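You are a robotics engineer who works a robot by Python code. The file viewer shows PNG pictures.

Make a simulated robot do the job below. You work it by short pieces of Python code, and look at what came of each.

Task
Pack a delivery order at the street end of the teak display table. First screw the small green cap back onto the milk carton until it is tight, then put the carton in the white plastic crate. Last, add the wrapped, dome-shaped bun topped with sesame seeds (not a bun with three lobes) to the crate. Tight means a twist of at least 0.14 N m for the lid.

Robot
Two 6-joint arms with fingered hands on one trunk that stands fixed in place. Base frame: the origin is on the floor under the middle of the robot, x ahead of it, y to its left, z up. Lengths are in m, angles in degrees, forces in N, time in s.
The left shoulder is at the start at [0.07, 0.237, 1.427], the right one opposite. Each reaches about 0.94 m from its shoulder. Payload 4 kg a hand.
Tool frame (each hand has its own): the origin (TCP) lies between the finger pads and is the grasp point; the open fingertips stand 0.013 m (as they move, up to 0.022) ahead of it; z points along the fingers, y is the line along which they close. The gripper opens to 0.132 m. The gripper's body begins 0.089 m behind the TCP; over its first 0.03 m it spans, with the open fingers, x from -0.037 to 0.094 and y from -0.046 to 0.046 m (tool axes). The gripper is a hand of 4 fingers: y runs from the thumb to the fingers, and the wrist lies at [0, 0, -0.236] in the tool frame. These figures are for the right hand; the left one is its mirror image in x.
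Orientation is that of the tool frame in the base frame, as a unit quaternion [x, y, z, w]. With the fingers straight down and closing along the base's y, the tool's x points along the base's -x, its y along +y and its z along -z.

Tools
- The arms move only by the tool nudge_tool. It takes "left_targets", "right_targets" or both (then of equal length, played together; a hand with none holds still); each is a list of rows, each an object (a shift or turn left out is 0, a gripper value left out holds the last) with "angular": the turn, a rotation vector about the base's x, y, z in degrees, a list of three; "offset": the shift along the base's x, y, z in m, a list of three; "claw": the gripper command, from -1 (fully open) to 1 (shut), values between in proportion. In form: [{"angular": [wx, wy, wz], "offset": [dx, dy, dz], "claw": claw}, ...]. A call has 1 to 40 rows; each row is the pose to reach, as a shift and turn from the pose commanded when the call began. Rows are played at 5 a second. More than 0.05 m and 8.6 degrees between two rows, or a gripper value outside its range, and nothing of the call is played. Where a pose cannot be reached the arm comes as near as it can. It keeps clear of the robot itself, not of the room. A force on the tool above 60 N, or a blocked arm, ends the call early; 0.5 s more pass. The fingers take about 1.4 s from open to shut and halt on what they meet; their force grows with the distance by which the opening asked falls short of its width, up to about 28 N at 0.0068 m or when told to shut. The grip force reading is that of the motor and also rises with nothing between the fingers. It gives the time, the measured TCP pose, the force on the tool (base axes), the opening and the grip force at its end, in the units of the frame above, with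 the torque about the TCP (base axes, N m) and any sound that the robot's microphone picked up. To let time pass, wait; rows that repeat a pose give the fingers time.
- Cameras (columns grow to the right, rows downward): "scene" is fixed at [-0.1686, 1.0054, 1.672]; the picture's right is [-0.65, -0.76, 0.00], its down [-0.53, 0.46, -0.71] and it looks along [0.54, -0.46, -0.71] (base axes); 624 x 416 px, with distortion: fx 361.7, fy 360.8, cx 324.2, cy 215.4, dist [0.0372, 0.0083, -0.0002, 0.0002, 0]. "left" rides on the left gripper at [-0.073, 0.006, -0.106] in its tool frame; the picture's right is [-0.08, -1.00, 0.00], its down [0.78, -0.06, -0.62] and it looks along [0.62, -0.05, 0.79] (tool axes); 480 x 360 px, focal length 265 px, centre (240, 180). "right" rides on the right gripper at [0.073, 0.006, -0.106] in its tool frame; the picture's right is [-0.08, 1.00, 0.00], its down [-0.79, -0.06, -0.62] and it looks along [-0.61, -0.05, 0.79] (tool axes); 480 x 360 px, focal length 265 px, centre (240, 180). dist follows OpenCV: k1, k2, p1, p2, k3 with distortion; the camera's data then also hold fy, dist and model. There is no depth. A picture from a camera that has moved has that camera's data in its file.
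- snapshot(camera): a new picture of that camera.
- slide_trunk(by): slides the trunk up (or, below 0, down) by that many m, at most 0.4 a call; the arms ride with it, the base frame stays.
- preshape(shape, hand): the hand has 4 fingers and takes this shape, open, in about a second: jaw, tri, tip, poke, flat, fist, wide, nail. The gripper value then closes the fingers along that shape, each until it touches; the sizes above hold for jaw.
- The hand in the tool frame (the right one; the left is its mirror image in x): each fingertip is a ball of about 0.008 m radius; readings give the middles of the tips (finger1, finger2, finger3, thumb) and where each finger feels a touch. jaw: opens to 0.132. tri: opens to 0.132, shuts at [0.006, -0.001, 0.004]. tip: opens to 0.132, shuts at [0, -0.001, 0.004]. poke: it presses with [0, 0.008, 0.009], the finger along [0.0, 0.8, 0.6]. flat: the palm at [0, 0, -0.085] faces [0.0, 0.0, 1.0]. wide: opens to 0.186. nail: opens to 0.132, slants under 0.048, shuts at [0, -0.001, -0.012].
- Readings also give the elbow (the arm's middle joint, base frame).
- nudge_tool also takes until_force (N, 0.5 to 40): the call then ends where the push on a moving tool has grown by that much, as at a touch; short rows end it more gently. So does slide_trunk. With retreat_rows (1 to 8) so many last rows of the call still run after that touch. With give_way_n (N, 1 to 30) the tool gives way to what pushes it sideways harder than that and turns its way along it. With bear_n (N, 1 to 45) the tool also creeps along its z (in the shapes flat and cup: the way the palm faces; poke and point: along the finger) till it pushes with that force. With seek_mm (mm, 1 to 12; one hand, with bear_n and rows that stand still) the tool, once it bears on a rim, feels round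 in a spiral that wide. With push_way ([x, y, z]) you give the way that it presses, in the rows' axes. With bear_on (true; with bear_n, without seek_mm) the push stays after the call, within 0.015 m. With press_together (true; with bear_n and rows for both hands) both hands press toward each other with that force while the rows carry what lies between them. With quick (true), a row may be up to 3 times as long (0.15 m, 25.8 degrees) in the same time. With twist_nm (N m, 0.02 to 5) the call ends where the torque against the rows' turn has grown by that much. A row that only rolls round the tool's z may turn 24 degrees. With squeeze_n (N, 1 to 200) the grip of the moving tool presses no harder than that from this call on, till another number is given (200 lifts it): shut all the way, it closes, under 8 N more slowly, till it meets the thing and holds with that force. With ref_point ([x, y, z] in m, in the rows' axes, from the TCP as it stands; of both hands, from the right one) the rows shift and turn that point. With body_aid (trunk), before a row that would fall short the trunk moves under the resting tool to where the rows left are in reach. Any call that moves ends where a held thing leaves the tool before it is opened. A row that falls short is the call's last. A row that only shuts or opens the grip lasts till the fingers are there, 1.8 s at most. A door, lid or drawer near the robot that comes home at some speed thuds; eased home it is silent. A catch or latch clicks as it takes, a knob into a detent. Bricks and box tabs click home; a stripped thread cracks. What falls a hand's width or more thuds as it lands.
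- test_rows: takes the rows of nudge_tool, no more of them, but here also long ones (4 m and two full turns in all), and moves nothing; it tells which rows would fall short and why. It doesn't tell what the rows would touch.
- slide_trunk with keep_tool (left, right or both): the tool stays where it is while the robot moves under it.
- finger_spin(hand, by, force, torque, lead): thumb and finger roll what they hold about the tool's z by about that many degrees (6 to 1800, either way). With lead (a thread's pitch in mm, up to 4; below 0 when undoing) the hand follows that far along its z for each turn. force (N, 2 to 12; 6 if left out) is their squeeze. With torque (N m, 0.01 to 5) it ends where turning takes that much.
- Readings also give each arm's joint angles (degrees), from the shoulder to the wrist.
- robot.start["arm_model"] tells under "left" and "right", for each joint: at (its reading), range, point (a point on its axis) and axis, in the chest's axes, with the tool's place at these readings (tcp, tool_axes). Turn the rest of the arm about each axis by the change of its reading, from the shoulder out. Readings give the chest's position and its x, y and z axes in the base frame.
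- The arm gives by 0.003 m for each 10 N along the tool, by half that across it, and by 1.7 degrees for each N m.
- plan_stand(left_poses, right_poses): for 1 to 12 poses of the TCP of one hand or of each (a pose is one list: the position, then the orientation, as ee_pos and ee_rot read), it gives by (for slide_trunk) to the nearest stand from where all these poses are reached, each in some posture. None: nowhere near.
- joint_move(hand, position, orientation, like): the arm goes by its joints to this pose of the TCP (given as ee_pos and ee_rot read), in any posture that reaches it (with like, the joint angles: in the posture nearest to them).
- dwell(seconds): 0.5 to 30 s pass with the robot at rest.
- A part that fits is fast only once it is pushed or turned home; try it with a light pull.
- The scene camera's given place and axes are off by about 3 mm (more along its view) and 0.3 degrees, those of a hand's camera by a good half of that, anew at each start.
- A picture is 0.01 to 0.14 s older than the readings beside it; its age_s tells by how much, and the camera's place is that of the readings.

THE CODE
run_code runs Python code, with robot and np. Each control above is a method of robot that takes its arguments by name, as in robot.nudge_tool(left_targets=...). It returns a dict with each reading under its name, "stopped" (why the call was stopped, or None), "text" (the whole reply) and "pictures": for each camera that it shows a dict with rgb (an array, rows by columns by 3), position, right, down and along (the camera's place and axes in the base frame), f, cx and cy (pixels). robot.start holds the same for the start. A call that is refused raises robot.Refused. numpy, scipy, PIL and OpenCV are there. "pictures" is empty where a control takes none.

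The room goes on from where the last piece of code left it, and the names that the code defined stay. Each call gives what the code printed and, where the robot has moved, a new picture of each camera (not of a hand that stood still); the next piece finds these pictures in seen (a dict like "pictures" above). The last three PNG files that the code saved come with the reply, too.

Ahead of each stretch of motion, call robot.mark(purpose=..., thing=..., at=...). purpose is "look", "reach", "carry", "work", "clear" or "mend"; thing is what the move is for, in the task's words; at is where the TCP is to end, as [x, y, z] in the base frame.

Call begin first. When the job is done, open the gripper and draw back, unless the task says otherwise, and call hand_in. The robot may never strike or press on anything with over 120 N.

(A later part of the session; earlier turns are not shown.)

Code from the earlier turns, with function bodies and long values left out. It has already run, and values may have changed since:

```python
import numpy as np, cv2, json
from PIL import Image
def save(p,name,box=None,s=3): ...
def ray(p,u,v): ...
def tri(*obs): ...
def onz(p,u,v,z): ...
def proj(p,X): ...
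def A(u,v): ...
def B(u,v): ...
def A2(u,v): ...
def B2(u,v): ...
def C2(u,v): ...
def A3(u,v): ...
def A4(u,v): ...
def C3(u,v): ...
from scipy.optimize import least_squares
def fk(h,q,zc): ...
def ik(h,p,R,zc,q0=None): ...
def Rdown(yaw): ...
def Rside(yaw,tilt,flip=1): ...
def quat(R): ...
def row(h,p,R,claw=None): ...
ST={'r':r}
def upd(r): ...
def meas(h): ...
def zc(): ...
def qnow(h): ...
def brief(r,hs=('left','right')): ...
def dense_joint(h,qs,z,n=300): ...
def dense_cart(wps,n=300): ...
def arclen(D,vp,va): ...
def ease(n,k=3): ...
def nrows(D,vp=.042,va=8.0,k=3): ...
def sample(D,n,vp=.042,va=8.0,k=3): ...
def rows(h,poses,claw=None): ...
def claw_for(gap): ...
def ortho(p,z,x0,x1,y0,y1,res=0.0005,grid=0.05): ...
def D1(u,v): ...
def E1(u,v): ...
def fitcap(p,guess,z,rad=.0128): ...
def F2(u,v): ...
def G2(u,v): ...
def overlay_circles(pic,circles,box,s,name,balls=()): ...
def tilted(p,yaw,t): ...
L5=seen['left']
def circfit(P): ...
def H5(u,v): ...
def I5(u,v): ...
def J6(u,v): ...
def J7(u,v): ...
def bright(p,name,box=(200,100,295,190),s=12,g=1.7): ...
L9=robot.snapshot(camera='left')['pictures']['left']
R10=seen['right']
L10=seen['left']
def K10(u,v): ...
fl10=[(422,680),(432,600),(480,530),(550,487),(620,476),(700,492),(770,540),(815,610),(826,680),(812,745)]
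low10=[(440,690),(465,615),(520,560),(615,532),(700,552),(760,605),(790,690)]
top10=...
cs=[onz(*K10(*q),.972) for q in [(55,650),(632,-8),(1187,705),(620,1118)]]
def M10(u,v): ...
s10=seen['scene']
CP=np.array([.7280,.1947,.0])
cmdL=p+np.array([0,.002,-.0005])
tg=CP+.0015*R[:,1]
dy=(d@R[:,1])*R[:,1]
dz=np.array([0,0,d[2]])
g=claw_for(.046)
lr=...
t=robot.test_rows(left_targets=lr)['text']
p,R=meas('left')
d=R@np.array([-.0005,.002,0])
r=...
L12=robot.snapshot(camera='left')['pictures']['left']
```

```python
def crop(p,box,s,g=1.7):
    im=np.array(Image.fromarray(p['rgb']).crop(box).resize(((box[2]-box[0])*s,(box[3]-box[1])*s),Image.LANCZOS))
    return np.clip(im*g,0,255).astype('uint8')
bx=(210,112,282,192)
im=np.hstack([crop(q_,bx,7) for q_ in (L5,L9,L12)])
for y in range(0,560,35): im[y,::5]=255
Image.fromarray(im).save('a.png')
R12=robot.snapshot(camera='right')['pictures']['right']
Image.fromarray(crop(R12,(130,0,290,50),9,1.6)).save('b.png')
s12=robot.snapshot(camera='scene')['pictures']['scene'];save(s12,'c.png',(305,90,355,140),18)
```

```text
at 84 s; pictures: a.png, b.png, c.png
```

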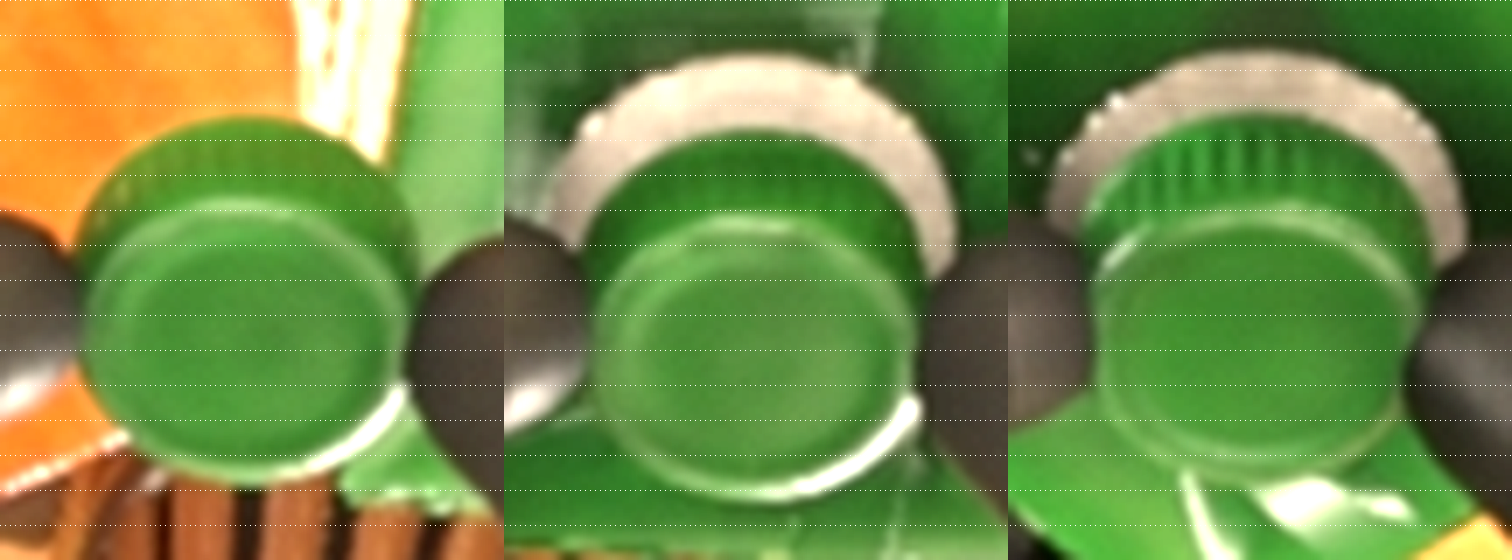

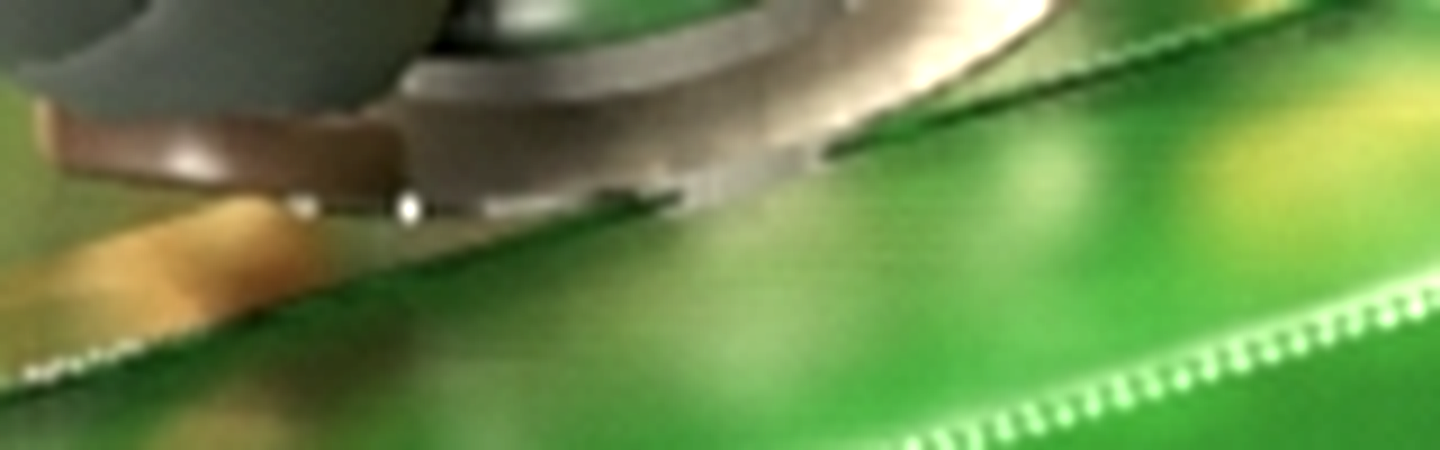

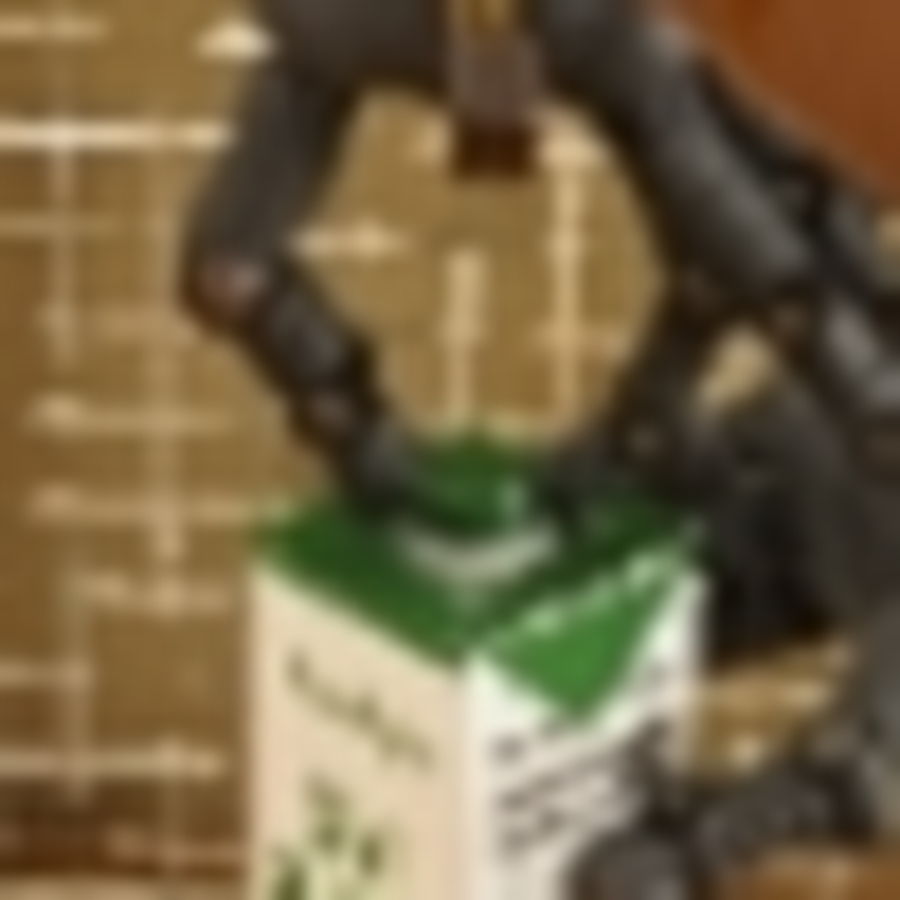

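```python
p,R=meas('left')
ref=(R@np.array([0,-.001,0])).tolist()
robot.mark(purpose='work',thing='small green cap (tighten it)',at=p.round(4).tolist())
lr=[{'angular':[0,0,-a]} for a in np.arange(1,13)*3.0]
r=upd(robot.nudge_tool(left_targets=lr,twist_nm=0.2,ref_point=ref));brief(r)
L13=robot.snapshot(camera='left')['pictures']['left'];bright(L13,'a.png')
R13=robot.snapshot(camera='right')['pictures']['right']
Image.fromarray(crop(R13,(130,0,290,50),9,1.6)).save('b.png')
```

```text
clock: 88.9
left_ee_pos: [0.7258, 0.1941, 0.9885]
left_ee_rot: [0.794, -0.608, 0.002, 0.004]
left_force: [1.9, 1.4, 0.7]
left_torque: [-0.01, 0.06, 0.17]
left_finger_gap: 0.0236
left_grip_force: 23.5
left_shape: tip
left_fingertips: [[-0.0239, 0.0775, 0.0038], [0.0004, 0.0164, 0.0039], [0.0236, 0.0767, 0.0038], [0.0006, -0.02, 0.0033]]
left_touch: [-, [-0.0001, 0.0127, 0.0033], -, [-0.0008, -0.0146, 0.0042]]
left_joint angles: [62.0, -3.9, 0.0, 51.5, -1.4, -113.7, -162.0]
right_ee_pos: [0.7259, 0.181, 0.906]
right_ee_rot: [0.642, 0.486, 0.442, -0.396]
right_force: [-5.5, -2.1, 2.3]
right_torque: [-0.1, -0.12, -0.11]
right_finger_gap: 0.0636
right_grip_force: 18.0
right_shape: jaw
right_fingertips: [[0.0234, 0.0371, 0.0051], [0.0007, 0.0394, 0.0045], [-0.0223, 0.0406, 0.0056], [0.0007, -0.0427, 0.0036]]
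right_touch: [[0.022, 0.0309, 0.0044], [-0.0013, 0.034, 0.004], [-0.0227, 0.036, 0.0079], [0.0004, -0.0358, 0.0058]]
right_joint angles: [61.6, -16.2, 0.0, 7.3, 73.5, -58.4, -8.5]
left joints allow a turn about the tool's z of: [10.0, -330.0]
chest position: [0.0008, 0.0004, 1.257]
stopped in row 11 (left hand): the torque grew by the amount asked; the commanded pose is now the measured one
stopped: stopped in row 11 (left hand): the torque grew by the amount asked; the commanded pose is now the measured one
at 89 s; pictures: scene, left, a.png, b.png
```

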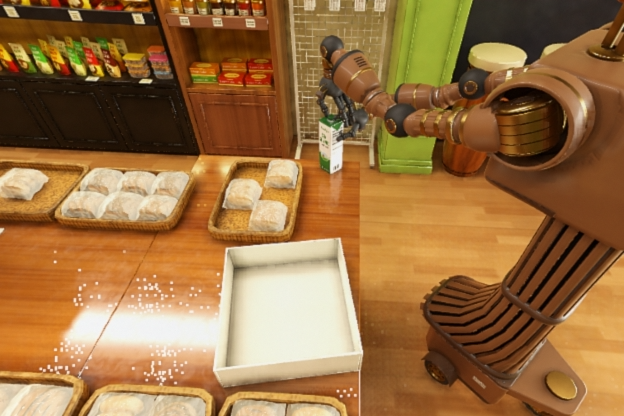

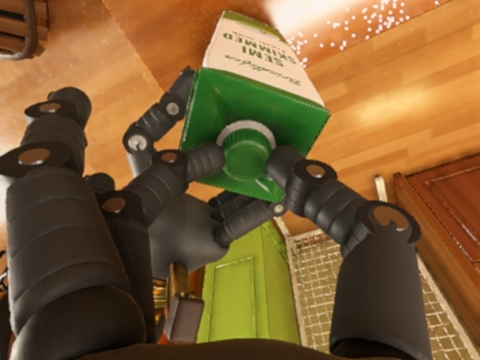

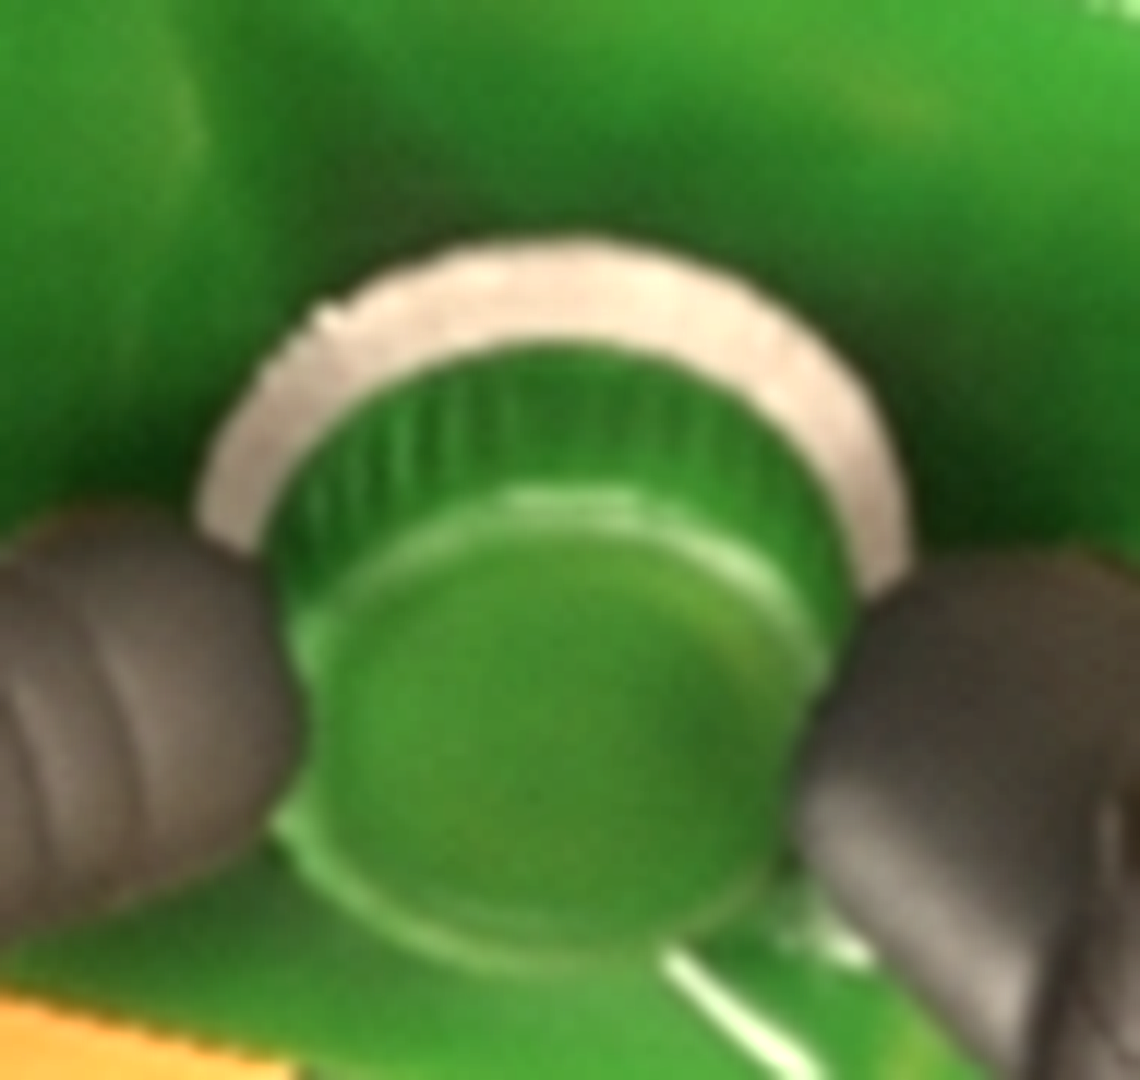

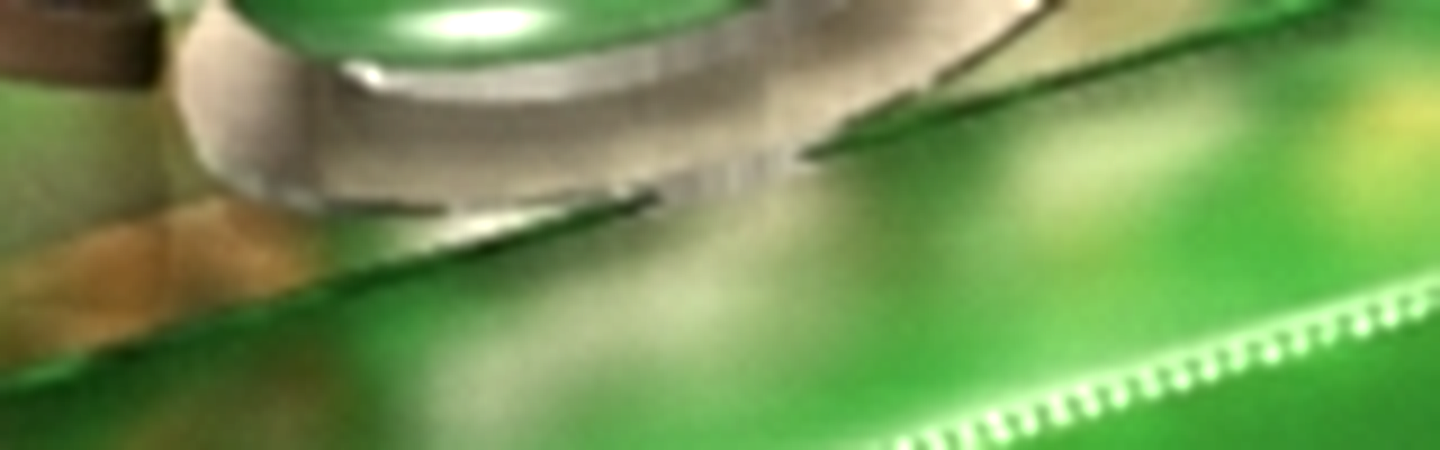

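```python
cur={h:meas(h) for h in ('left','right')};Z=zc()
CC=np.array([.7272,.1942,0]);RG=Rdown(-177.7)
pL,RL0=cur['left'];pR,RR0=cur['right']
tgL=CC+[0,0,.94]+.001*RG[:,1]
DL=dense_cart([(pL+[0,0,.005],RL0),(tgL,RG)]);nl=nrows(DL,k=2)
poseL=[(pL,RL0),(pL+[0,0,.002],RL0),(pL+[0,0,.004],RL0),(pL+[0,0,.005],RL0),(pL+[0,0,.005],RL0)]+sample(DL,nl,k=2)
clL=[claw_for(.04),claw_for(.062),claw_for(.085),claw_for(.108)]+[-1]*(len(poseL)-4)
Rb=Rside(78,18);pb=pR-.17*RR0[:,2]
DR=dense_cart([(pR,RR0),(pR-.07*RR0[:,2],RR0),(pb,Rb)]);nr=nrows(DR,.03)
poseR=[(pR,RR0)]*3+sample(DR,nr,.03);poseR+= [poseR[-1]]*(len(poseL)-len(poseR))
clR=[claw_for(.08),claw_for(.1),claw_for(.12)]+[-1]*(len(poseR)-3)
lr=rows('left',poseL,clL);rr=rows('right',poseR,clR)
for a,b in zip(lr,rr):print(np.round(a['offset'],3),np.round(a['angular'],0),round(a['claw'],2),np.round(b['offset'],3))
t=robot.test_rows(left_targets=lr,right_targets=rr)['text'];print(t)
```

```text
[0. 0. 0.] [0. 0. 0.] 0.39 [0. 0. 0.]
[0.    0.    0.002] [0. 0. 0.] 0.06 [0. 0. 0.]
[0.    0.    0.004] [0. 0. 0.] -0.29 [0. 0. 0.]
[0.    0.    0.005] [0. 0. 0.] -0.64 [-0.001 -0.006  0.002]
[0.    0.    0.005] [0. 0. 0.] -1.0 [-0.004 -0.02   0.006]
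[ 0.    -0.     0.003] [0. 0. 3.] -1.0 [-0.008 -0.042  0.013]
[ 0.    -0.    -0.001] [0. 0. 9.] -1.0 [-0.013 -0.067  0.021]
[ 0.    -0.    -0.006] [ 0.  0. 16.] -1.0 [-0.018 -0.092  0.029]
[ 0.    -0.    -0.011] [ 0.  0. 24.] -1.0 [-0.023 -0.117  0.037]
[ 0.001 -0.    -0.017] [ 0.  0. 31.] -1.0 [-0.027 -0.139  0.044]
[ 0.001 -0.    -0.022] [ 0.  0. 39.] -1.0 [-0.03  -0.154  0.048]
[ 0.001 -0.001 -0.027] [ 0.  0. 46.] -1.0 [-0.031 -0.159  0.05 ]
[ 0.001 -0.001 -0.032] [ 0.  0. 53.] -1.0 [-0.031 -0.159  0.05 ]
[ 0.001 -0.001 -0.037] [ 0.  0. 61.] -1.0 [-0.031 -0.159  0.05 ]
[ 0.001 -0.001 -0.042] [ 0.  0. 68.] -1.0 [-0.031 -0.159  0.05 ]
[ 0.001 -0.001 -0.047] [ 0.  0. 75.] -1.0 [-0.031 -0.159  0.05 ]
[ 0.001 -0.001 -0.049] [ 0.  0. 77.] -1.0 [-0.031 -0.159  0.05 ]
every row is in reach
left fingertips at the last pose, as now bent (base frame): [[0.706, 0.114, 0.936], [0.727, 0.175, 0.936], [0.752, 0.116, 0.936], [0.726, 0.212, 0.937]]
right fingertips at the last pose, as now bent (base frame): [[0.733, 0.025, 0.977], [0.735, 0.017, 0.955], [0.734, 0.01, 0.933], [0.653, 0.033, 0.956]]
at 89 s; pictures: scene
```

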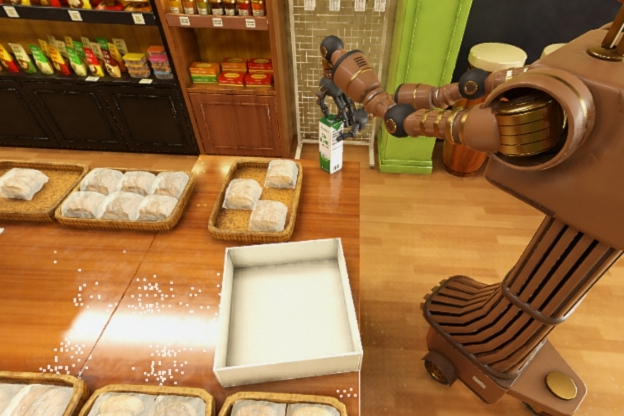

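```python
robot.mark(purpose='reach',thing='milk carton (left hand; the right lets go and draws back)',at=tgL.round(4).tolist())
r=upd(robot.nudge_tool(left_targets=lr,right_targets=rr));brief(r)
L14=robot.snapshot(camera='left')['pictures']['left'];bright(L14,'a.png',(120,100,380,340),5,1.5)
```

```text
clock: 93.8
left_ee_pos: [0.7261, 0.1916, 0.94]
left_ee_rot: [1.0, 0.018, 0.0, 0.0]
left_force: [-0.3, -1.4, -0.6]
left_torque: [-0.03, -0.03, 0.0]
left_finger_gap: 0.1314
left_grip_force: 0.1
left_shape: tip
left_fingertips: [[-0.0226, 0.102, -0.0125], [0.0002, 0.0745, 0.005], [0.0227, 0.1031, -0.0117], [0.0001, -0.0761, 0.0039]]
left_joint angles: [59.0, -4.3, 0.0, 49.1, -2.2, -108.1, -85.0]
right_ee_pos: [0.6946, 0.0216, 0.9563]
right_ee_rot: [0.63, 0.508, 0.455, -0.373]
right_force: [-1.0, 0.1, 0.1]
right_torque: [0.01, -0.02, -0.03]
right_finger_gap: 0.1321
right_grip_force: 0.0
right_shape: jaw
right_fingertips: [[0.0231, 0.0736, 0.0064], [-0.0004, 0.0737, 0.0044], [-0.0235, 0.0741, 0.0053], [0.0003, -0.0754, 0.0046]]
right_joint angles: [36.5, -4.1, 0.0, 65.7, 65.9, -81.1, 16.4]
left joints allow a turn about the tool's z of: [80.0, -250.0]
right joints allow a turn about the tool's z of: [150.0, -180.0]
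chest position: [0.0005, 0.0005, 1.2568]
stopped: None
at 94 s; pictures: scene, right, left, a.png
```

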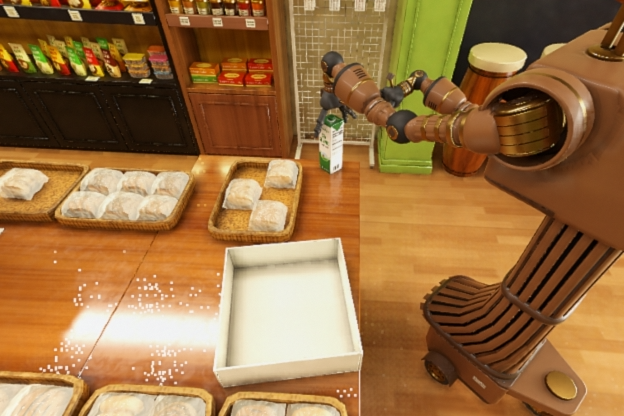

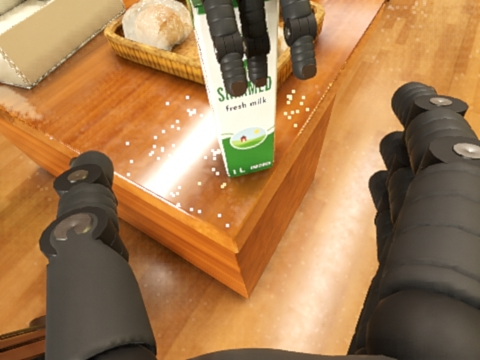

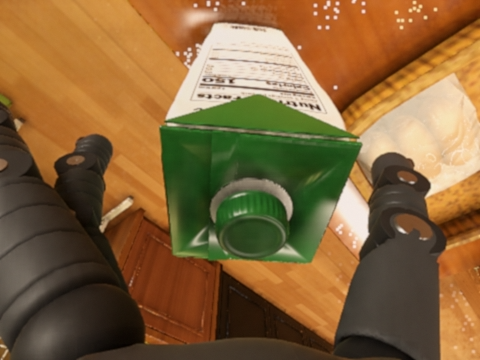

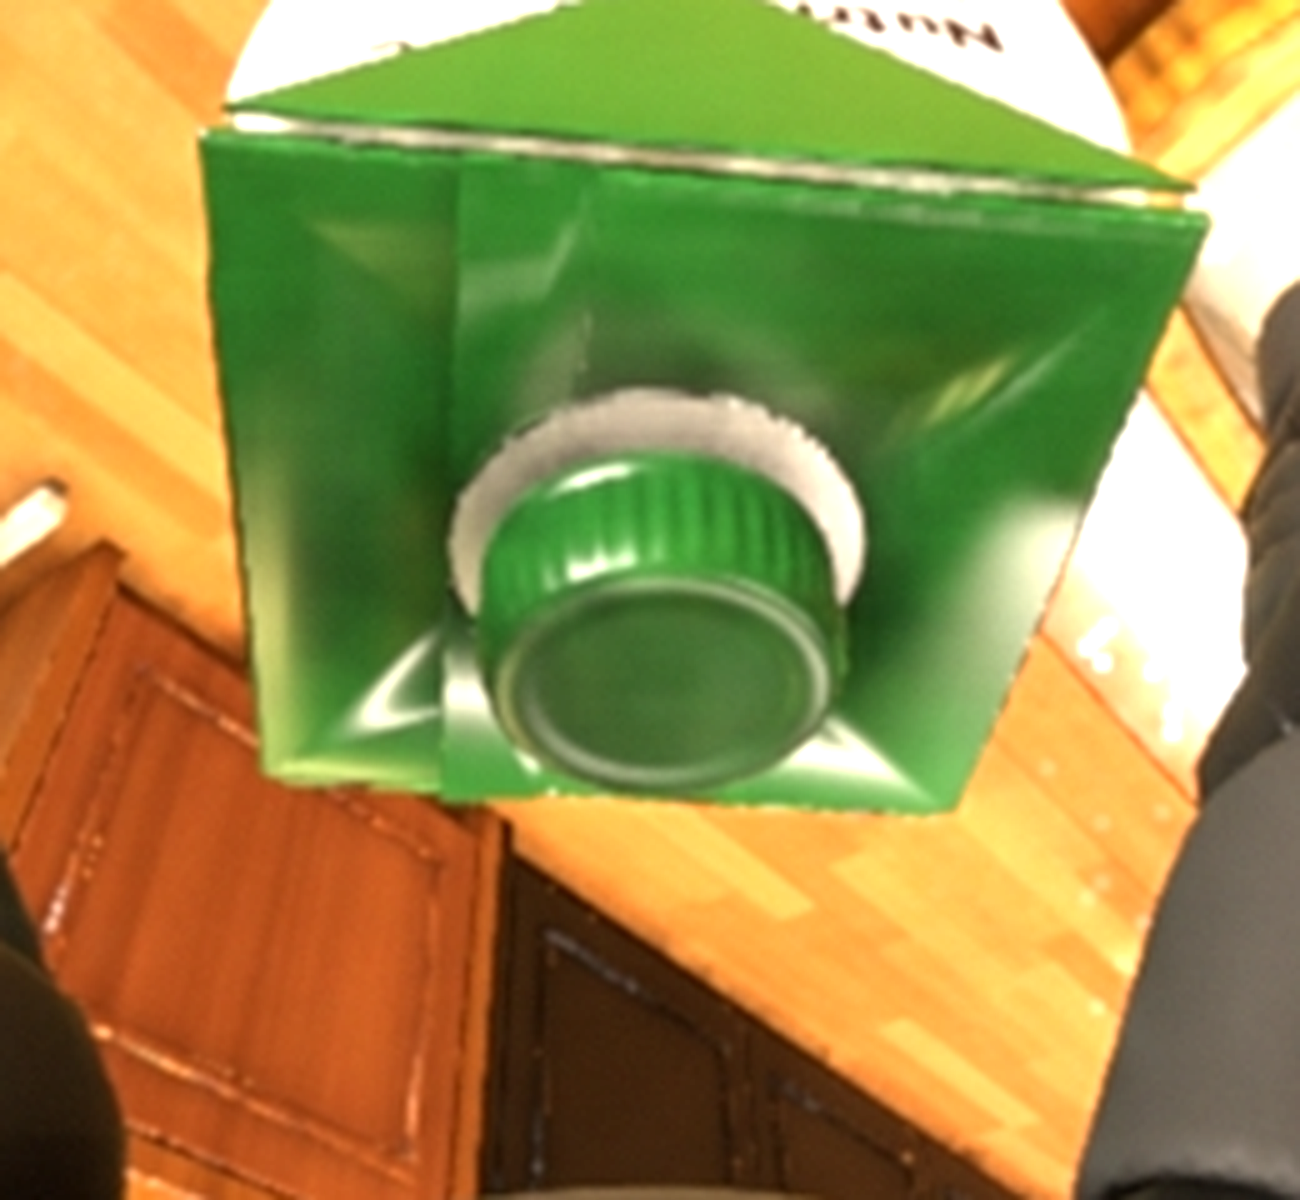

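```python
def N14(u,v): return (L14,120+u/5-.5,100+v/5-.5)
cs=[onz(*N14(*q),.972) for q in [(202,132),(1210,215),(952,812),(265,778)]]
print(cs,np.mean(cs,0))
for a,b in zip(cs,cs[1:]+cs[:1]): print(np.linalg.norm(b-a),np.degrees(np.arctan2(*(b-a)[[1,0]])))
fl=[(465,610),(450,545),(475,480),(540,425),(650,388),(750,400),(825,450),(865,525),(855,590)]
low=[(482,580),(500,525),(560,475),(660,450),(750,468),(810,515),(835,580)]
top=[(495,680),(515,630),(570,592),(665,575),(750,590),(810,630),(835,680),(810,735),(745,778),(665,792),(580,778),(520,735)]
print('flange',circfit([onz(*N14(*q),.973) for q in fl]))
for z in (.9745,.9755,.9765):print(z,'low',circfit([onz(*N14(*q),z) for q in low]),'top',circfit([onz(*N14(*q),z+.0105) for q in top]))
def planefit(pts,rad):
    rs=[ray(*N14(*q)) for q in pts]
    def f(x):
        n=np.array([x[3],x[4],1.]);c=x[:3]
        return [np.linalg.norm(o+d*((c-o)@n)/(d@n)-c)-rad for o,d in rs]
    s=least_squares(f,[.727,.194,.986,0,0],x_scale=[1e-3]*3+[.03]*2);return s.x[:3],np.degrees(s.x[3:]),np.std(s.fun)
print('top plane',planefit(top,.0119));print('flange plane',planefit(fl,.0161))
p,R=meas('left');print('tool',R.T@(np.mean(cs,0)-p))
```

```text
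[array([0.6926, 0.1638, 0.972 ]), array([0.6912, 0.2275, 0.972 ]), array([0.7554, 0.2286, 0.972 ]), array([0.7575, 0.1648, 0.972 ])] [0.7242 0.1962 0.972 ]
0.06375221300517239 91.24814686666896
0.0641694156693029 0.9323648940984064
0.06379568826519087 -88.10843685046709
0.06488602540518844 -179.09898576487873
flange (array([0.7245, 0.1965]), 0.01608, 0.00027)
0.9745 low (array([0.7261, 0.1966]), 0.0135, 0.00011) top (array([0.7259, 0.1967]), 0.01178, 0.00019)
0.9755 low (array([0.7251, 0.1964]), 0.01331, 0.00011) top (array([0.7247, 0.1965]), 0.01158, 0.00018)
0.9765 low (array([0.7241, 0.1963]), 0.01312, 0.00011) top (array([0.7235, 0.1963]), 0.01139, 0.00018)
top plane (array([0.7262, 0.1967, 0.9848]), array([ 0.9448, -1.4442]), np.float64(0.00011031065080234045))
flange plane (array([0.6688, 0.1855, 1.0502]), array([-15.511 ,  11.9863]), np.float64(3.8715397780741777e-13))
tool [-0.0018 -0.0046 -0.032 ]
at 94 s; pictures: none, as the robot has not moved
```

```python
p,R=meas('left')
d=R@np.array([-.002,-.0036,0]);d[2]=0
robot.mark(purpose='reach',thing='milk carton',at=(p+d).round(4).tolist())
r=upd(robot.preshape(shape='jaw',hand='left'))
lr=[{'offset':(f*d).tolist(),'angular':[0,0,-.7*f],'claw':c} for f,c in ((.5,-.7),(1,-.42),(1,-.2),(1,1.0))]
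r=upd(robot.nudge_tool(left_targets=lr,squeeze_n=200));brief(r,('left',))
for zc_,z_,xy in [(1.405,1.09,(.33,.83)),(1.405,1.09,(.55,.62)),(1.28,.965,(.33,.83)),(1.28,.94,(.33,.83)),(1.28,1.0,(.30,.76))]:
    print(zc_,z_,xy,ik('left',[*xy,z_],Rdown(-123.4),zc_,[50,50,0,50,40,-100,-60]))
```

```text
clock: 97.3
left_ee_pos: [0.7254, 0.1945, 0.9402]
left_ee_rot: [1.0, 0.011, 0.001, 0.0]
left_force: [-0.9, -1.1, 0.1]
left_mean force: [-0.12, -0.25, -0.18]
left_torque: [-0.03, 0.0, 0.0]
left_finger_gap: 0.0603
left_grip_force: 28.0
left_shape: jaw
left_fingertips: [[-0.0234, 0.0382, 0.0053], [0.0001, 0.0397, 0.0049], [0.0224, 0.0389, 0.0049], [0.0005, -0.0389, 0.003]]
left_touch: [[-0.0193, 0.0332, 0.0049], [-0.0003, 0.0356, 0.005], [0.0192, 0.0353, 0.0049], [0.0006, -0.0326, 0.0028]]
left_joint angles: [58.4, -4.0, 0.0, 50.3, -2.1, -108.7, -85.9]
left joints allow a turn about the tool's z of: [80.0, -250.0]
chest position: [0.0005, 0.0004, 1.2568]
stopped: None
1.405 1.09 (0.33, 0.83) (array([-16.7415,  89.9921,   0.    ,  50.9223, 100.8256, -78.1904,
       -73.7164]), 0.005051330529473212)
1.405 1.09 (0.55, 0.62) (array([  37.3426,   47.23  ,    0.    ,   66.9277,   38.4695, -110.3002,
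        -51.2627]), 5.6557968331328196e-12)
1.28 0.965 (0.33, 0.83) (array([-16.7413,  89.992 ,   0.    ,  50.9223, 100.8254, -78.1905,
       -73.7163]), 0.005051330530955276)
1.28 0.94 (0.33, 0.83) (array([-21.7776,  89.9919,   0.    ,  51.9138, 103.8538, -73.288 ,
       -73.5656]), 0.0011504447789763008)
1.28 1.0 (0.3, 0.76) (array([-10.395 ,  89.9922,   0.    ,  56.1673,  96.8797, -93.0003,
       -67.7234]), 0.05329838458826534)
at 97 s; pictures: scene, left
```

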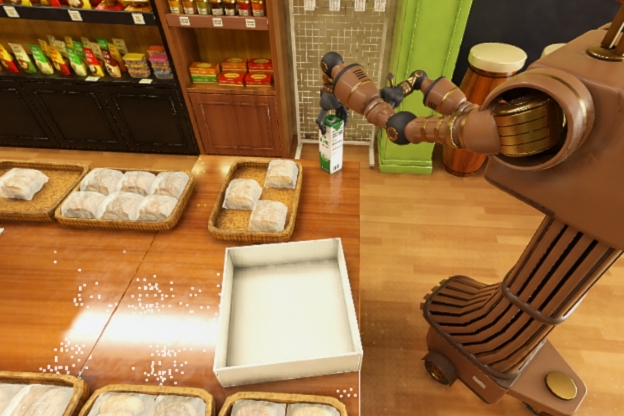

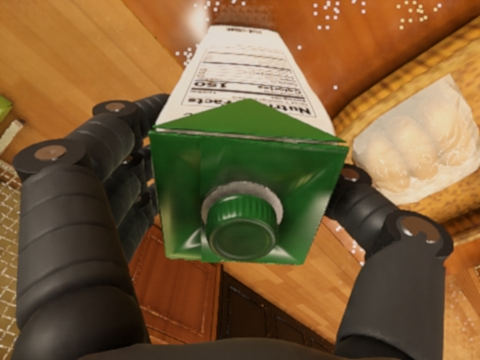

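```python
K0=np.array([.3526,.4918]);e1=np.array([.566,.825]);e2=np.array([-.825,.566])
def crate(a,b): return K0+a*e1+b*e2
for rel in (-.315,-.34,-.48):
    print('rel',rel)
    for a in (.07,.12,.17,.22,.27):
        s=''
        for b in (.07,.11,.15,.19,.23):
            xy=crate(a,b);q,e=ik('left',[*xy,1.3+rel],Rdown(-124.4),1.3,[20,50,0,70,50,-100,-50])
            s+=' | %.2f,%.2f '%tuple(xy)+('J2 %3.0f J4 %3.0f J6 %4.0f'%(q[1],q[3],q[5]) if e<1e-4 else '---------------------')
        print(a,s)
for zc_ in (1.28,1.26,1.24):
    print(zc_,ik('left',[.635,.565,.785],Rdown(-135),zc_,[40,30,0,50,30,-90,-50]))
```

```text
rel -0.315
0.07  | 0.33,0.59 --------------------- | 0.30,0.61 --------------------- | 0.27,0.63 --------------------- | 0.24,0.66 --------------------- | 0.20,0.68 ---------------------
0.12  | 0.36,0.63 --------------------- | 0.33,0.65 --------------------- | 0.30,0.68 --------------------- | 0.26,0.70 --------------------- | 0.23,0.72 ---------------------
0.17  | 0.39,0.67 --------------------- | 0.36,0.69 --------------------- | 0.33,0.72 --------------------- | 0.29,0.74 --------------------- | 0.26,0.76 ---------------------
0.22  | 0.42,0.71 J2  82 J4  75 J6  -86 | 0.39,0.74 --------------------- | 0.35,0.76 --------------------- | 0.32,0.78 --------------------- | 0.29,0.80 ---------------------
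0.27  | 0.45,0.75 J2  65 J4  57 J6 -100 | 0.41,0.78 J2  71 J4  57 J6  -96 | 0.38,0.80 J2  78 J4  56 J6  -90 | 0.35,0.82 J2  89 J4  54 J6  -78 | 0.32,0.84 ---------------------
rel -0.34
0.07  | 0.33,0.59 --------------------- | 0.30,0.61 --------------------- | 0.27,0.63 --------------------- | 0.24,0.66 --------------------- | 0.20,0.68 ---------------------
0.12  | 0.36,0.63 --------------------- | 0.33,0.65 --------------------- | 0.30,0.68 --------------------- | 0.26,0.70 --------------------- | 0.23,0.72 ---------------------
0.17  | 0.39,0.67 --------------------- | 0.36,0.69 --------------------- | 0.33,0.72 --------------------- | 0.29,0.74 --------------------- | 0.26,0.76 ---------------------
0.22  | 0.42,0.71 J2  78 J4  73 J6  -86 | 0.39,0.74 --------------------- | 0.35,0.76 --------------------- | 0.32,0.78 --------------------- | 0.29,0.80 ---------------------
0.27  | 0.45,0.75 J2  64 J4  56 J6  -97 | 0.41,0.78 J2  69 J4  56 J6  -94 | 0.38,0.80 J2  75 J4  55 J6  -89 | 0.35,0.82 J2  81 J4  52 J6  -82 | 0.32,0.84 ---------------------
rel -0.48
0.07  | 0.33,0.59 --------------------- | 0.30,0.61 --------------------- | 0.27,0.63 --------------------- | 0.24,0.66 --------------------- | 0.20,0.68 ---------------------
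0.12  | 0.36,0.63 J2  78 J4  88 J6  -62 | 0.33,0.65 --------------------- | 0.30,0.68 --------------------- | 0.26,0.70 --------------------- | 0.23,0.72 ---------------------
0.17  | 0.39,0.67 J2  66 J4  75 J6  -76 | 0.36,0.69 J2  74 J4  75 J6  -67 | 0.33,0.72 J2  88 J4  74 J6  -51 | 0.29,0.74 --------------------- | 0.26,0.76 ---------------------
0.22  | 0.42,0.71 J2  59 J4  60 J6  -82 | 0.39,0.74 J2  63 J4  60 J6  -78 | 0.35,0.76 J2  68 J4  59 J6  -73 | 0.32,0.78 J2  72 J4  57 J6  -69 | 0.29,0.80 J2  75 J4  53 J6  -65
0.27  | 0.45,0.75 J2  52 J4  36 J6  -82 | 0.41,0.78 J2  56 J4  36 J6  -81 | 0.38,0.80 J2  59 J4  34 J6  -79 | 0.35,0.82 J2  61 J4  30 J6  -77 | 0.32,0.84 J2  62 J4  22 J6  -75
1.28 (array([ 57.0109,  28.0491,   0.    ,  15.0827,  15.3063, -75.8034,
       -72.9336]), 1.0235962829263284e-12)
1.26 (array([ 51.9196,  28.9554,   0.    ,  27.2543,  17.4943, -83.1765,
       -70.6924]), 6.864521123145511e-11)
1.24 (array([ 50.1601,  29.7111,   0.    ,  33.4298,  18.5221, -87.6575,
       -69.4596]), 8.229628401786591e-10)
at 97 s; pictures: none, as the robot has not moved
```

```python
CPLACE=crate(.272,.15);print(CPLACE)
L15=seen['left'] if 'left' in seen else None
robot.mark(purpose='carry',thing='milk carton',at=[round(CPLACE[0],3),round(CPLACE[1],3),0.946])
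r=upd(robot.slide_trunk(by=0.15));brief(r,('left',))
```

```text
[0.3828 0.8011]
clock: 99.7
left_ee_pos: [0.7281, 0.1958, 1.0876]
left_ee_rot: [1.0, 0.012, -0.002, 0.002]
left_force: [-0.1, -0.1, -10.8]
left_torque: [0.01, 0.03, -0.02]
left_finger_gap: 0.0603
left_grip_force: 27.5
left_shape: jaw
left_fingertips: [[-0.0234, 0.0382, 0.0053], [0.0001, 0.0397, 0.0049], [0.0224, 0.0389, 0.0049], [0.0005, -0.0389, 0.003]]
left_touch: [[-0.0193, 0.034, 0.005], [-0.0001, 0.0354, 0.0048], [0.0203, 0.035, 0.0051], [0.0, -0.0331, 0.0037]]
left_joint angles: [58.6, -3.9, 0.0, 50.1, -2.1, -108.8, -85.9]
chest position: [0.0024, -0.0006, 1.4049]
stopped: None
at 100 s; pictures: scene, right, left
```

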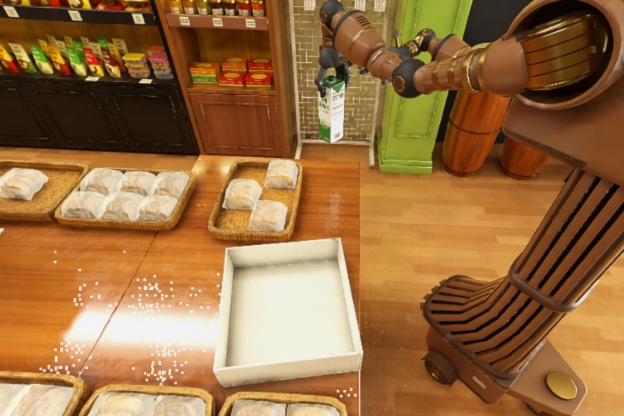

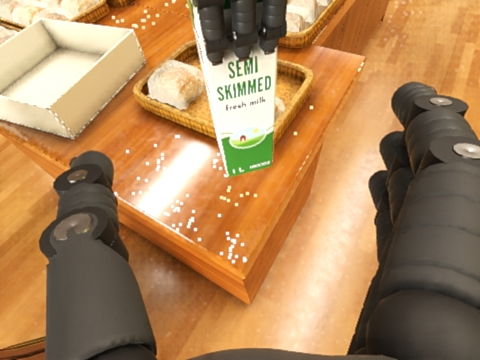

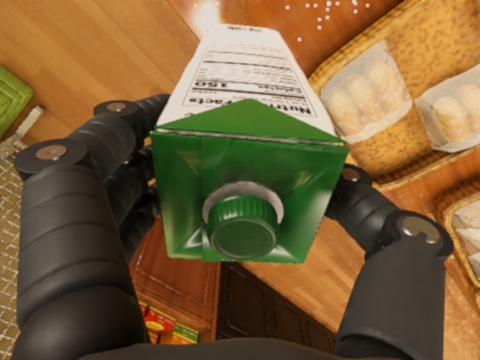

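```python
R16=seen['right'];L16=seen['left']
save(R16,'a.png',(0,0,260,150),5)
cur={h:meas(h) for h in ('left','right')};Z=zc()
print(proj(R16,[*crate(0,0),.85]),proj(R16,[*crate(.34,0),.85]),proj(R16,[*crate(0,0),.75]))
yaw0=np.degrees(np.arctan2(cur['left'][1][1,0],cur['left'][1][0,0]))-180
yaw0=(yaw0+360)%360-360;print(yaw0)
yaw1=-124.4
def arc(az,rad,z): return np.array([.07+rad*np.cos(np.radians(az)),.237+rad*np.sin(np.radians(az)),z])
W=[cur['left']]
for f,az,rad,z in ((.25,12,.655,1.085),(.5,27,.65,1.082),(.75,42,.648,1.078),(.93,54,.646,1.072)):
    W.append((arc(az,rad,z),Rdown(yaw0+f*(yaw1-yaw0))))
W+=[(np.r_[CPLACE,1.035],Rdown(yaw1)),(np.r_[CPLACE,.966],Rdown(yaw1))]
DL=dense_cart(W);n=nrows(DL,.034,k=4);pl=sample(DL,n,.034,k=4)
q=qnow('left')
for p_,R_ in pl:
    q,e=ik('left',p_,R_,Z,q);print(p_,'a,b',round((p_[:2]-K0)@e1,3),round((p_[:2]-K0)@e2,3),q.round(0),round(e,4))
lr=rows('left',pl)
t=robot.test_rows(left_targets=lr+[row('left',np.r_[CPLACE,.94],Rdown(yaw1))])['text'];print(n,t)
```

```text
[ 47.6184 107.3387] [133.6937  28.4818] [ 74.8931 138.4978]
-178.62542545907914
[0.7281 0.2016 1.0875] a,b -0.027 -0.474 [  59.   -3.    0.   48.   -2. -108.  -86.] 0.0
[0.7278 0.2158 1.0873] a,b -0.015 -0.466 [  59.   -2.    0.   49.   -1. -108.  -86.] 0.0
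[0.7268 0.2384 1.087 ] a,b 0.003 -0.452 [  59.    0.    0.   49.    0. -108.  -85.] 0.0
[0.7245 0.2692 1.0866] a,b 0.027 -0.433 [  58.    3.    0.   50.    2. -109.  -85.] 0.0
[0.7209 0.3024 1.0861] a,b 0.052 -0.411 [  58.    6.    0.   51.    4. -109.  -85.] 0.0
[0.7165 0.3355 1.0856] a,b 0.077 -0.389 [  58.    9.    0.   51.    5. -109.  -84.] 0.0
[0.7114 0.3685 1.0851] a,b 0.101 -0.366 [  57.   13.    0.   51.    7. -108.  -84.] 0.0
[0.7046 0.4012 1.0845] a,b 0.125 -0.342 [  57.   16.    0.   50.    9. -108.  -83.] 0.0
[0.6945 0.433  1.084 ] a,b 0.145 -0.315 [  56.   19.    0.   51.   11. -108.  -83.] 0.0
[0.6821 0.464  1.0834] a,b 0.164 -0.288 [  55.   22.    0.   51.   13. -108.  -82.] 0.0
[0.6681 0.4943 1.0828] a,b 0.181 -0.259 [  54.   26.    0.   52.   16. -108.  -81.] 0.0
[0.6532 0.5242 1.0822] a,b 0.197 -0.23 [  53.   29.    0.   53.   18. -108.  -80.] 0.0
[0.6375 0.5537 1.0815] a,b 0.212 -0.2 [  52.   32.    0.   53.   20. -108.  -79.] 0.0
[0.62   0.5822 1.0808] a,b 0.226 -0.169 [  50.   36.    0.   53.   23. -107.  -79.] 0.0
[0.6011 0.6097 1.0801] a,b 0.238 -0.138 [  48.   39.    0.   53.   26. -107.  -78.] 0.0
[0.5808 0.6362 1.0793] a,b 0.248 -0.107 [  46.   43.    0.   53.   29. -106.  -77.] 0.0
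[0.5594 0.6618 1.0784] a,b 0.257 -0.074 [  44.   46.    0.   53.   32. -105.  -75.] 0.0
[0.5367 0.6863 1.0774] a,b 0.265 -0.042 [  42.   50.    0.   53.   36. -104.  -74.] 0.0
[0.5125 0.7093 1.0764] a,b 0.27 -0.009 [  39.   54.    0.   54.   40. -103.  -73.] 0.0
[0.4871 0.731  1.0751] a,b 0.273 0.024 [  35.   57.    0.   54.   45. -102.  -72.] 0.0
[0.4608 0.7515 1.0731] a,b 0.276 0.058 [ 30.  61.   0.  54.  50. -99. -71.] 0.0
[0.4337 0.7704 1.0687] a,b 0.276 0.091 [ 25.  66.   0.  54.  56. -97. -70.] 0.0
[0.4067 0.7871 1.0585] a,b 0.274 0.123 [ 18.  69.   0.  53.  63. -93. -70.] 0.0
[0.3837 0.8006 1.0393] a,b 0.272 0.149 [ 12.  71.   0.  52.  68. -88. -71.] 0.0
[0.3828 0.8011 1.0086] a,b 0.272 0.15 [ 13.  68.   0.  48.  65. -86. -72.] 0.0
[0.3828 0.8011 0.986 ] a,b 0.272 0.15 [ 15.  65.   0.  45.  62. -85. -74.] 0.0
[0.3828 0.8011 0.9718] a,b 0.272 0.15 [ 17.  64.   0.  43.  60. -84. -75.] 0.0
[0.3828 0.8011 0.966 ] a,b 0.272 0.15 [ 17.  63.   0.  42.  59. -83. -76.] 0.0
28 every row is in reach
left fingertips at the last pose, as now bent (base frame): [[0.398, 0.76, 0.937], [0.413, 0.778, 0.937], [0.425, 0.797, 0.937], [0.347, 0.823, 0.939]]
at 100 s; pictures: scene, a.png
```

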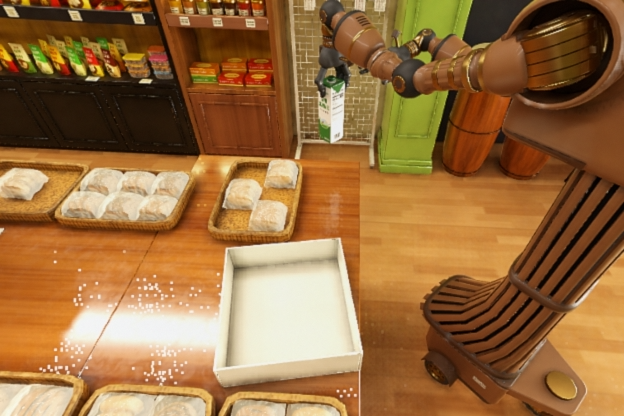

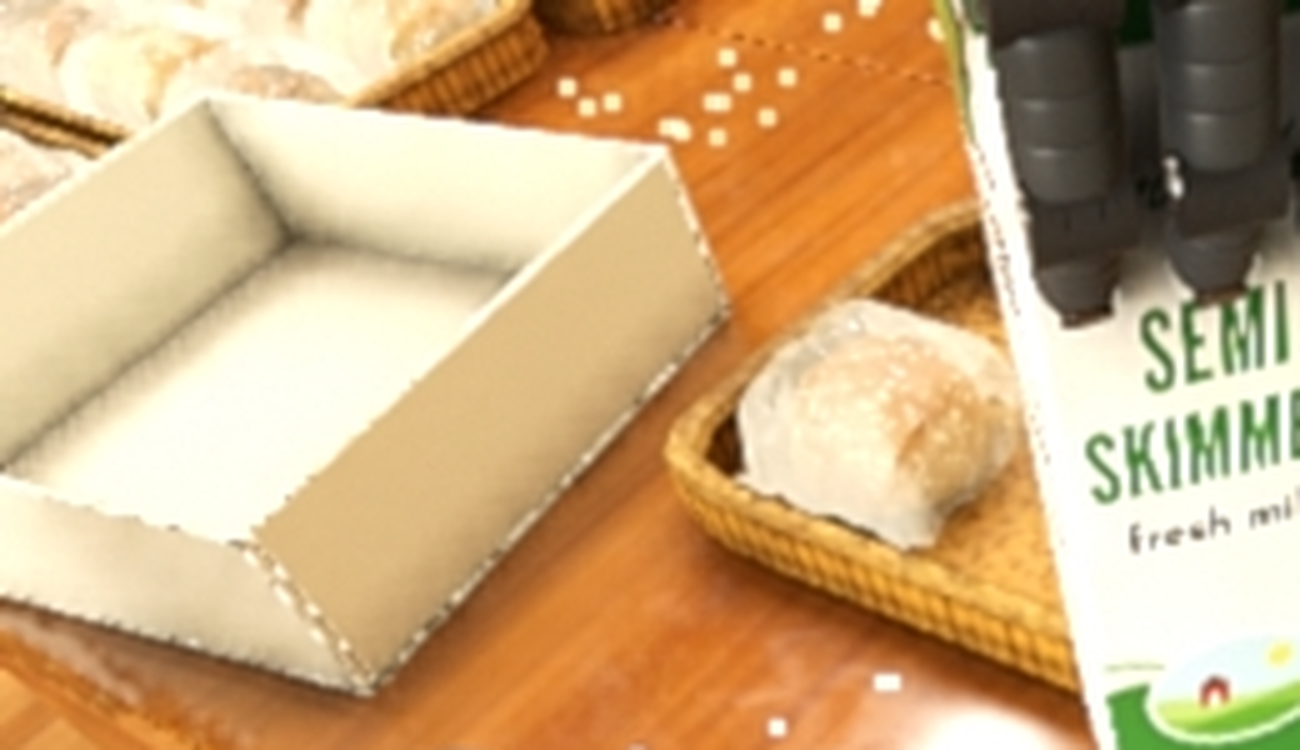

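```python
robot.mark(purpose='carry',thing='milk carton',at=[round(CPLACE[0],3),round(CPLACE[1],3),0.946])
r=upd(robot.nudge_tool(left_targets=lr));brief(r,('left',))
p,R=meas('left')
if r['stopped'] is None and np.linalg.norm(p-pl[-1][0])<.008 and r['left_force'][2]<-8:
    r=upd(robot.nudge_tool(left_targets=[{'offset':[0,0,-z]} for z in (.004,.008,.011,.014,.0165,.019,.021,.023,.025,.027,.029)],until_force=8));brief(r,('left',))
```

```text
clock: 106.5
left_ee_pos: [0.3803, 0.8028, 0.9678]
left_ee_rot: [0.886, 0.464, 0.001, -0.002]
left_force: [-0.3, -0.3, -10.1]
left_torque: [0.01, -0.01, 0.01]
left_finger_gap: 0.0606
left_grip_force: 28.5
left_shape: jaw
left_fingertips: [[-0.0234, 0.0382, 0.0053], [0.0001, 0.0397, 0.0049], [0.0224, 0.0389, 0.0049], [0.0005, -0.0389, 0.003]]
left_touch: [[-0.0191, 0.0342, 0.0046], [-0.0005, 0.0356, 0.0057], [0.0203, 0.035, 0.0049], [-0.0006, -0.0334, 0.0027]]
left_joint angles: [14.4, 64.4, 0.0, 44.6, 61.4, -82.7, -75.0]
left joints allow a turn about the tool's z of: [90.0, -240.0]
chest position: [0.0018, 0.0018, 1.4056]
stopped: None
clock: 109.3
left_ee_pos: [0.3788, 0.7988, 0.9468]
left_ee_rot: [0.886, 0.464, 0.001, -0.002]
left_force: [0.5, 0.5, -8.0]
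left_torque: [0.01, 0.03, 0.0]
left_finger_gap: 0.0606
left_grip_force: 27.4
left_shape: jaw
left_fingertips: [[-0.0233, 0.0369, 0.0046], [0.0001, 0.0397, 0.0049], [0.0224, 0.0389, 0.0049], [0.0005, -0.0389, 0.003]]
left_touch: [[-0.0184, 0.0344, 0.0051], [0.0001, 0.0352, 0.0051], [0.0198, 0.0352, 0.0053], [0.0002, -0.0334, 0.0022]]
left_joint angles: [16.6, 62.0, 0.0, 41.2, 58.7, -81.0, -76.9]
left joints allow a turn about the tool's z of: [90.0, -250.0]
chest position: [0.0014, 0.0013, 1.4056]
stopped in row 11 (left hand): the force on the tool changed by as much as was asked; the commanded pose now lies on the row's line, as far along as the tool got
stopped: stopped in row 11 (left hand): the force on the tool changed by as much as was asked; the commanded pose now lies on the row's line, as far along as the tool got
at 109 s; pictures: scene, left
```

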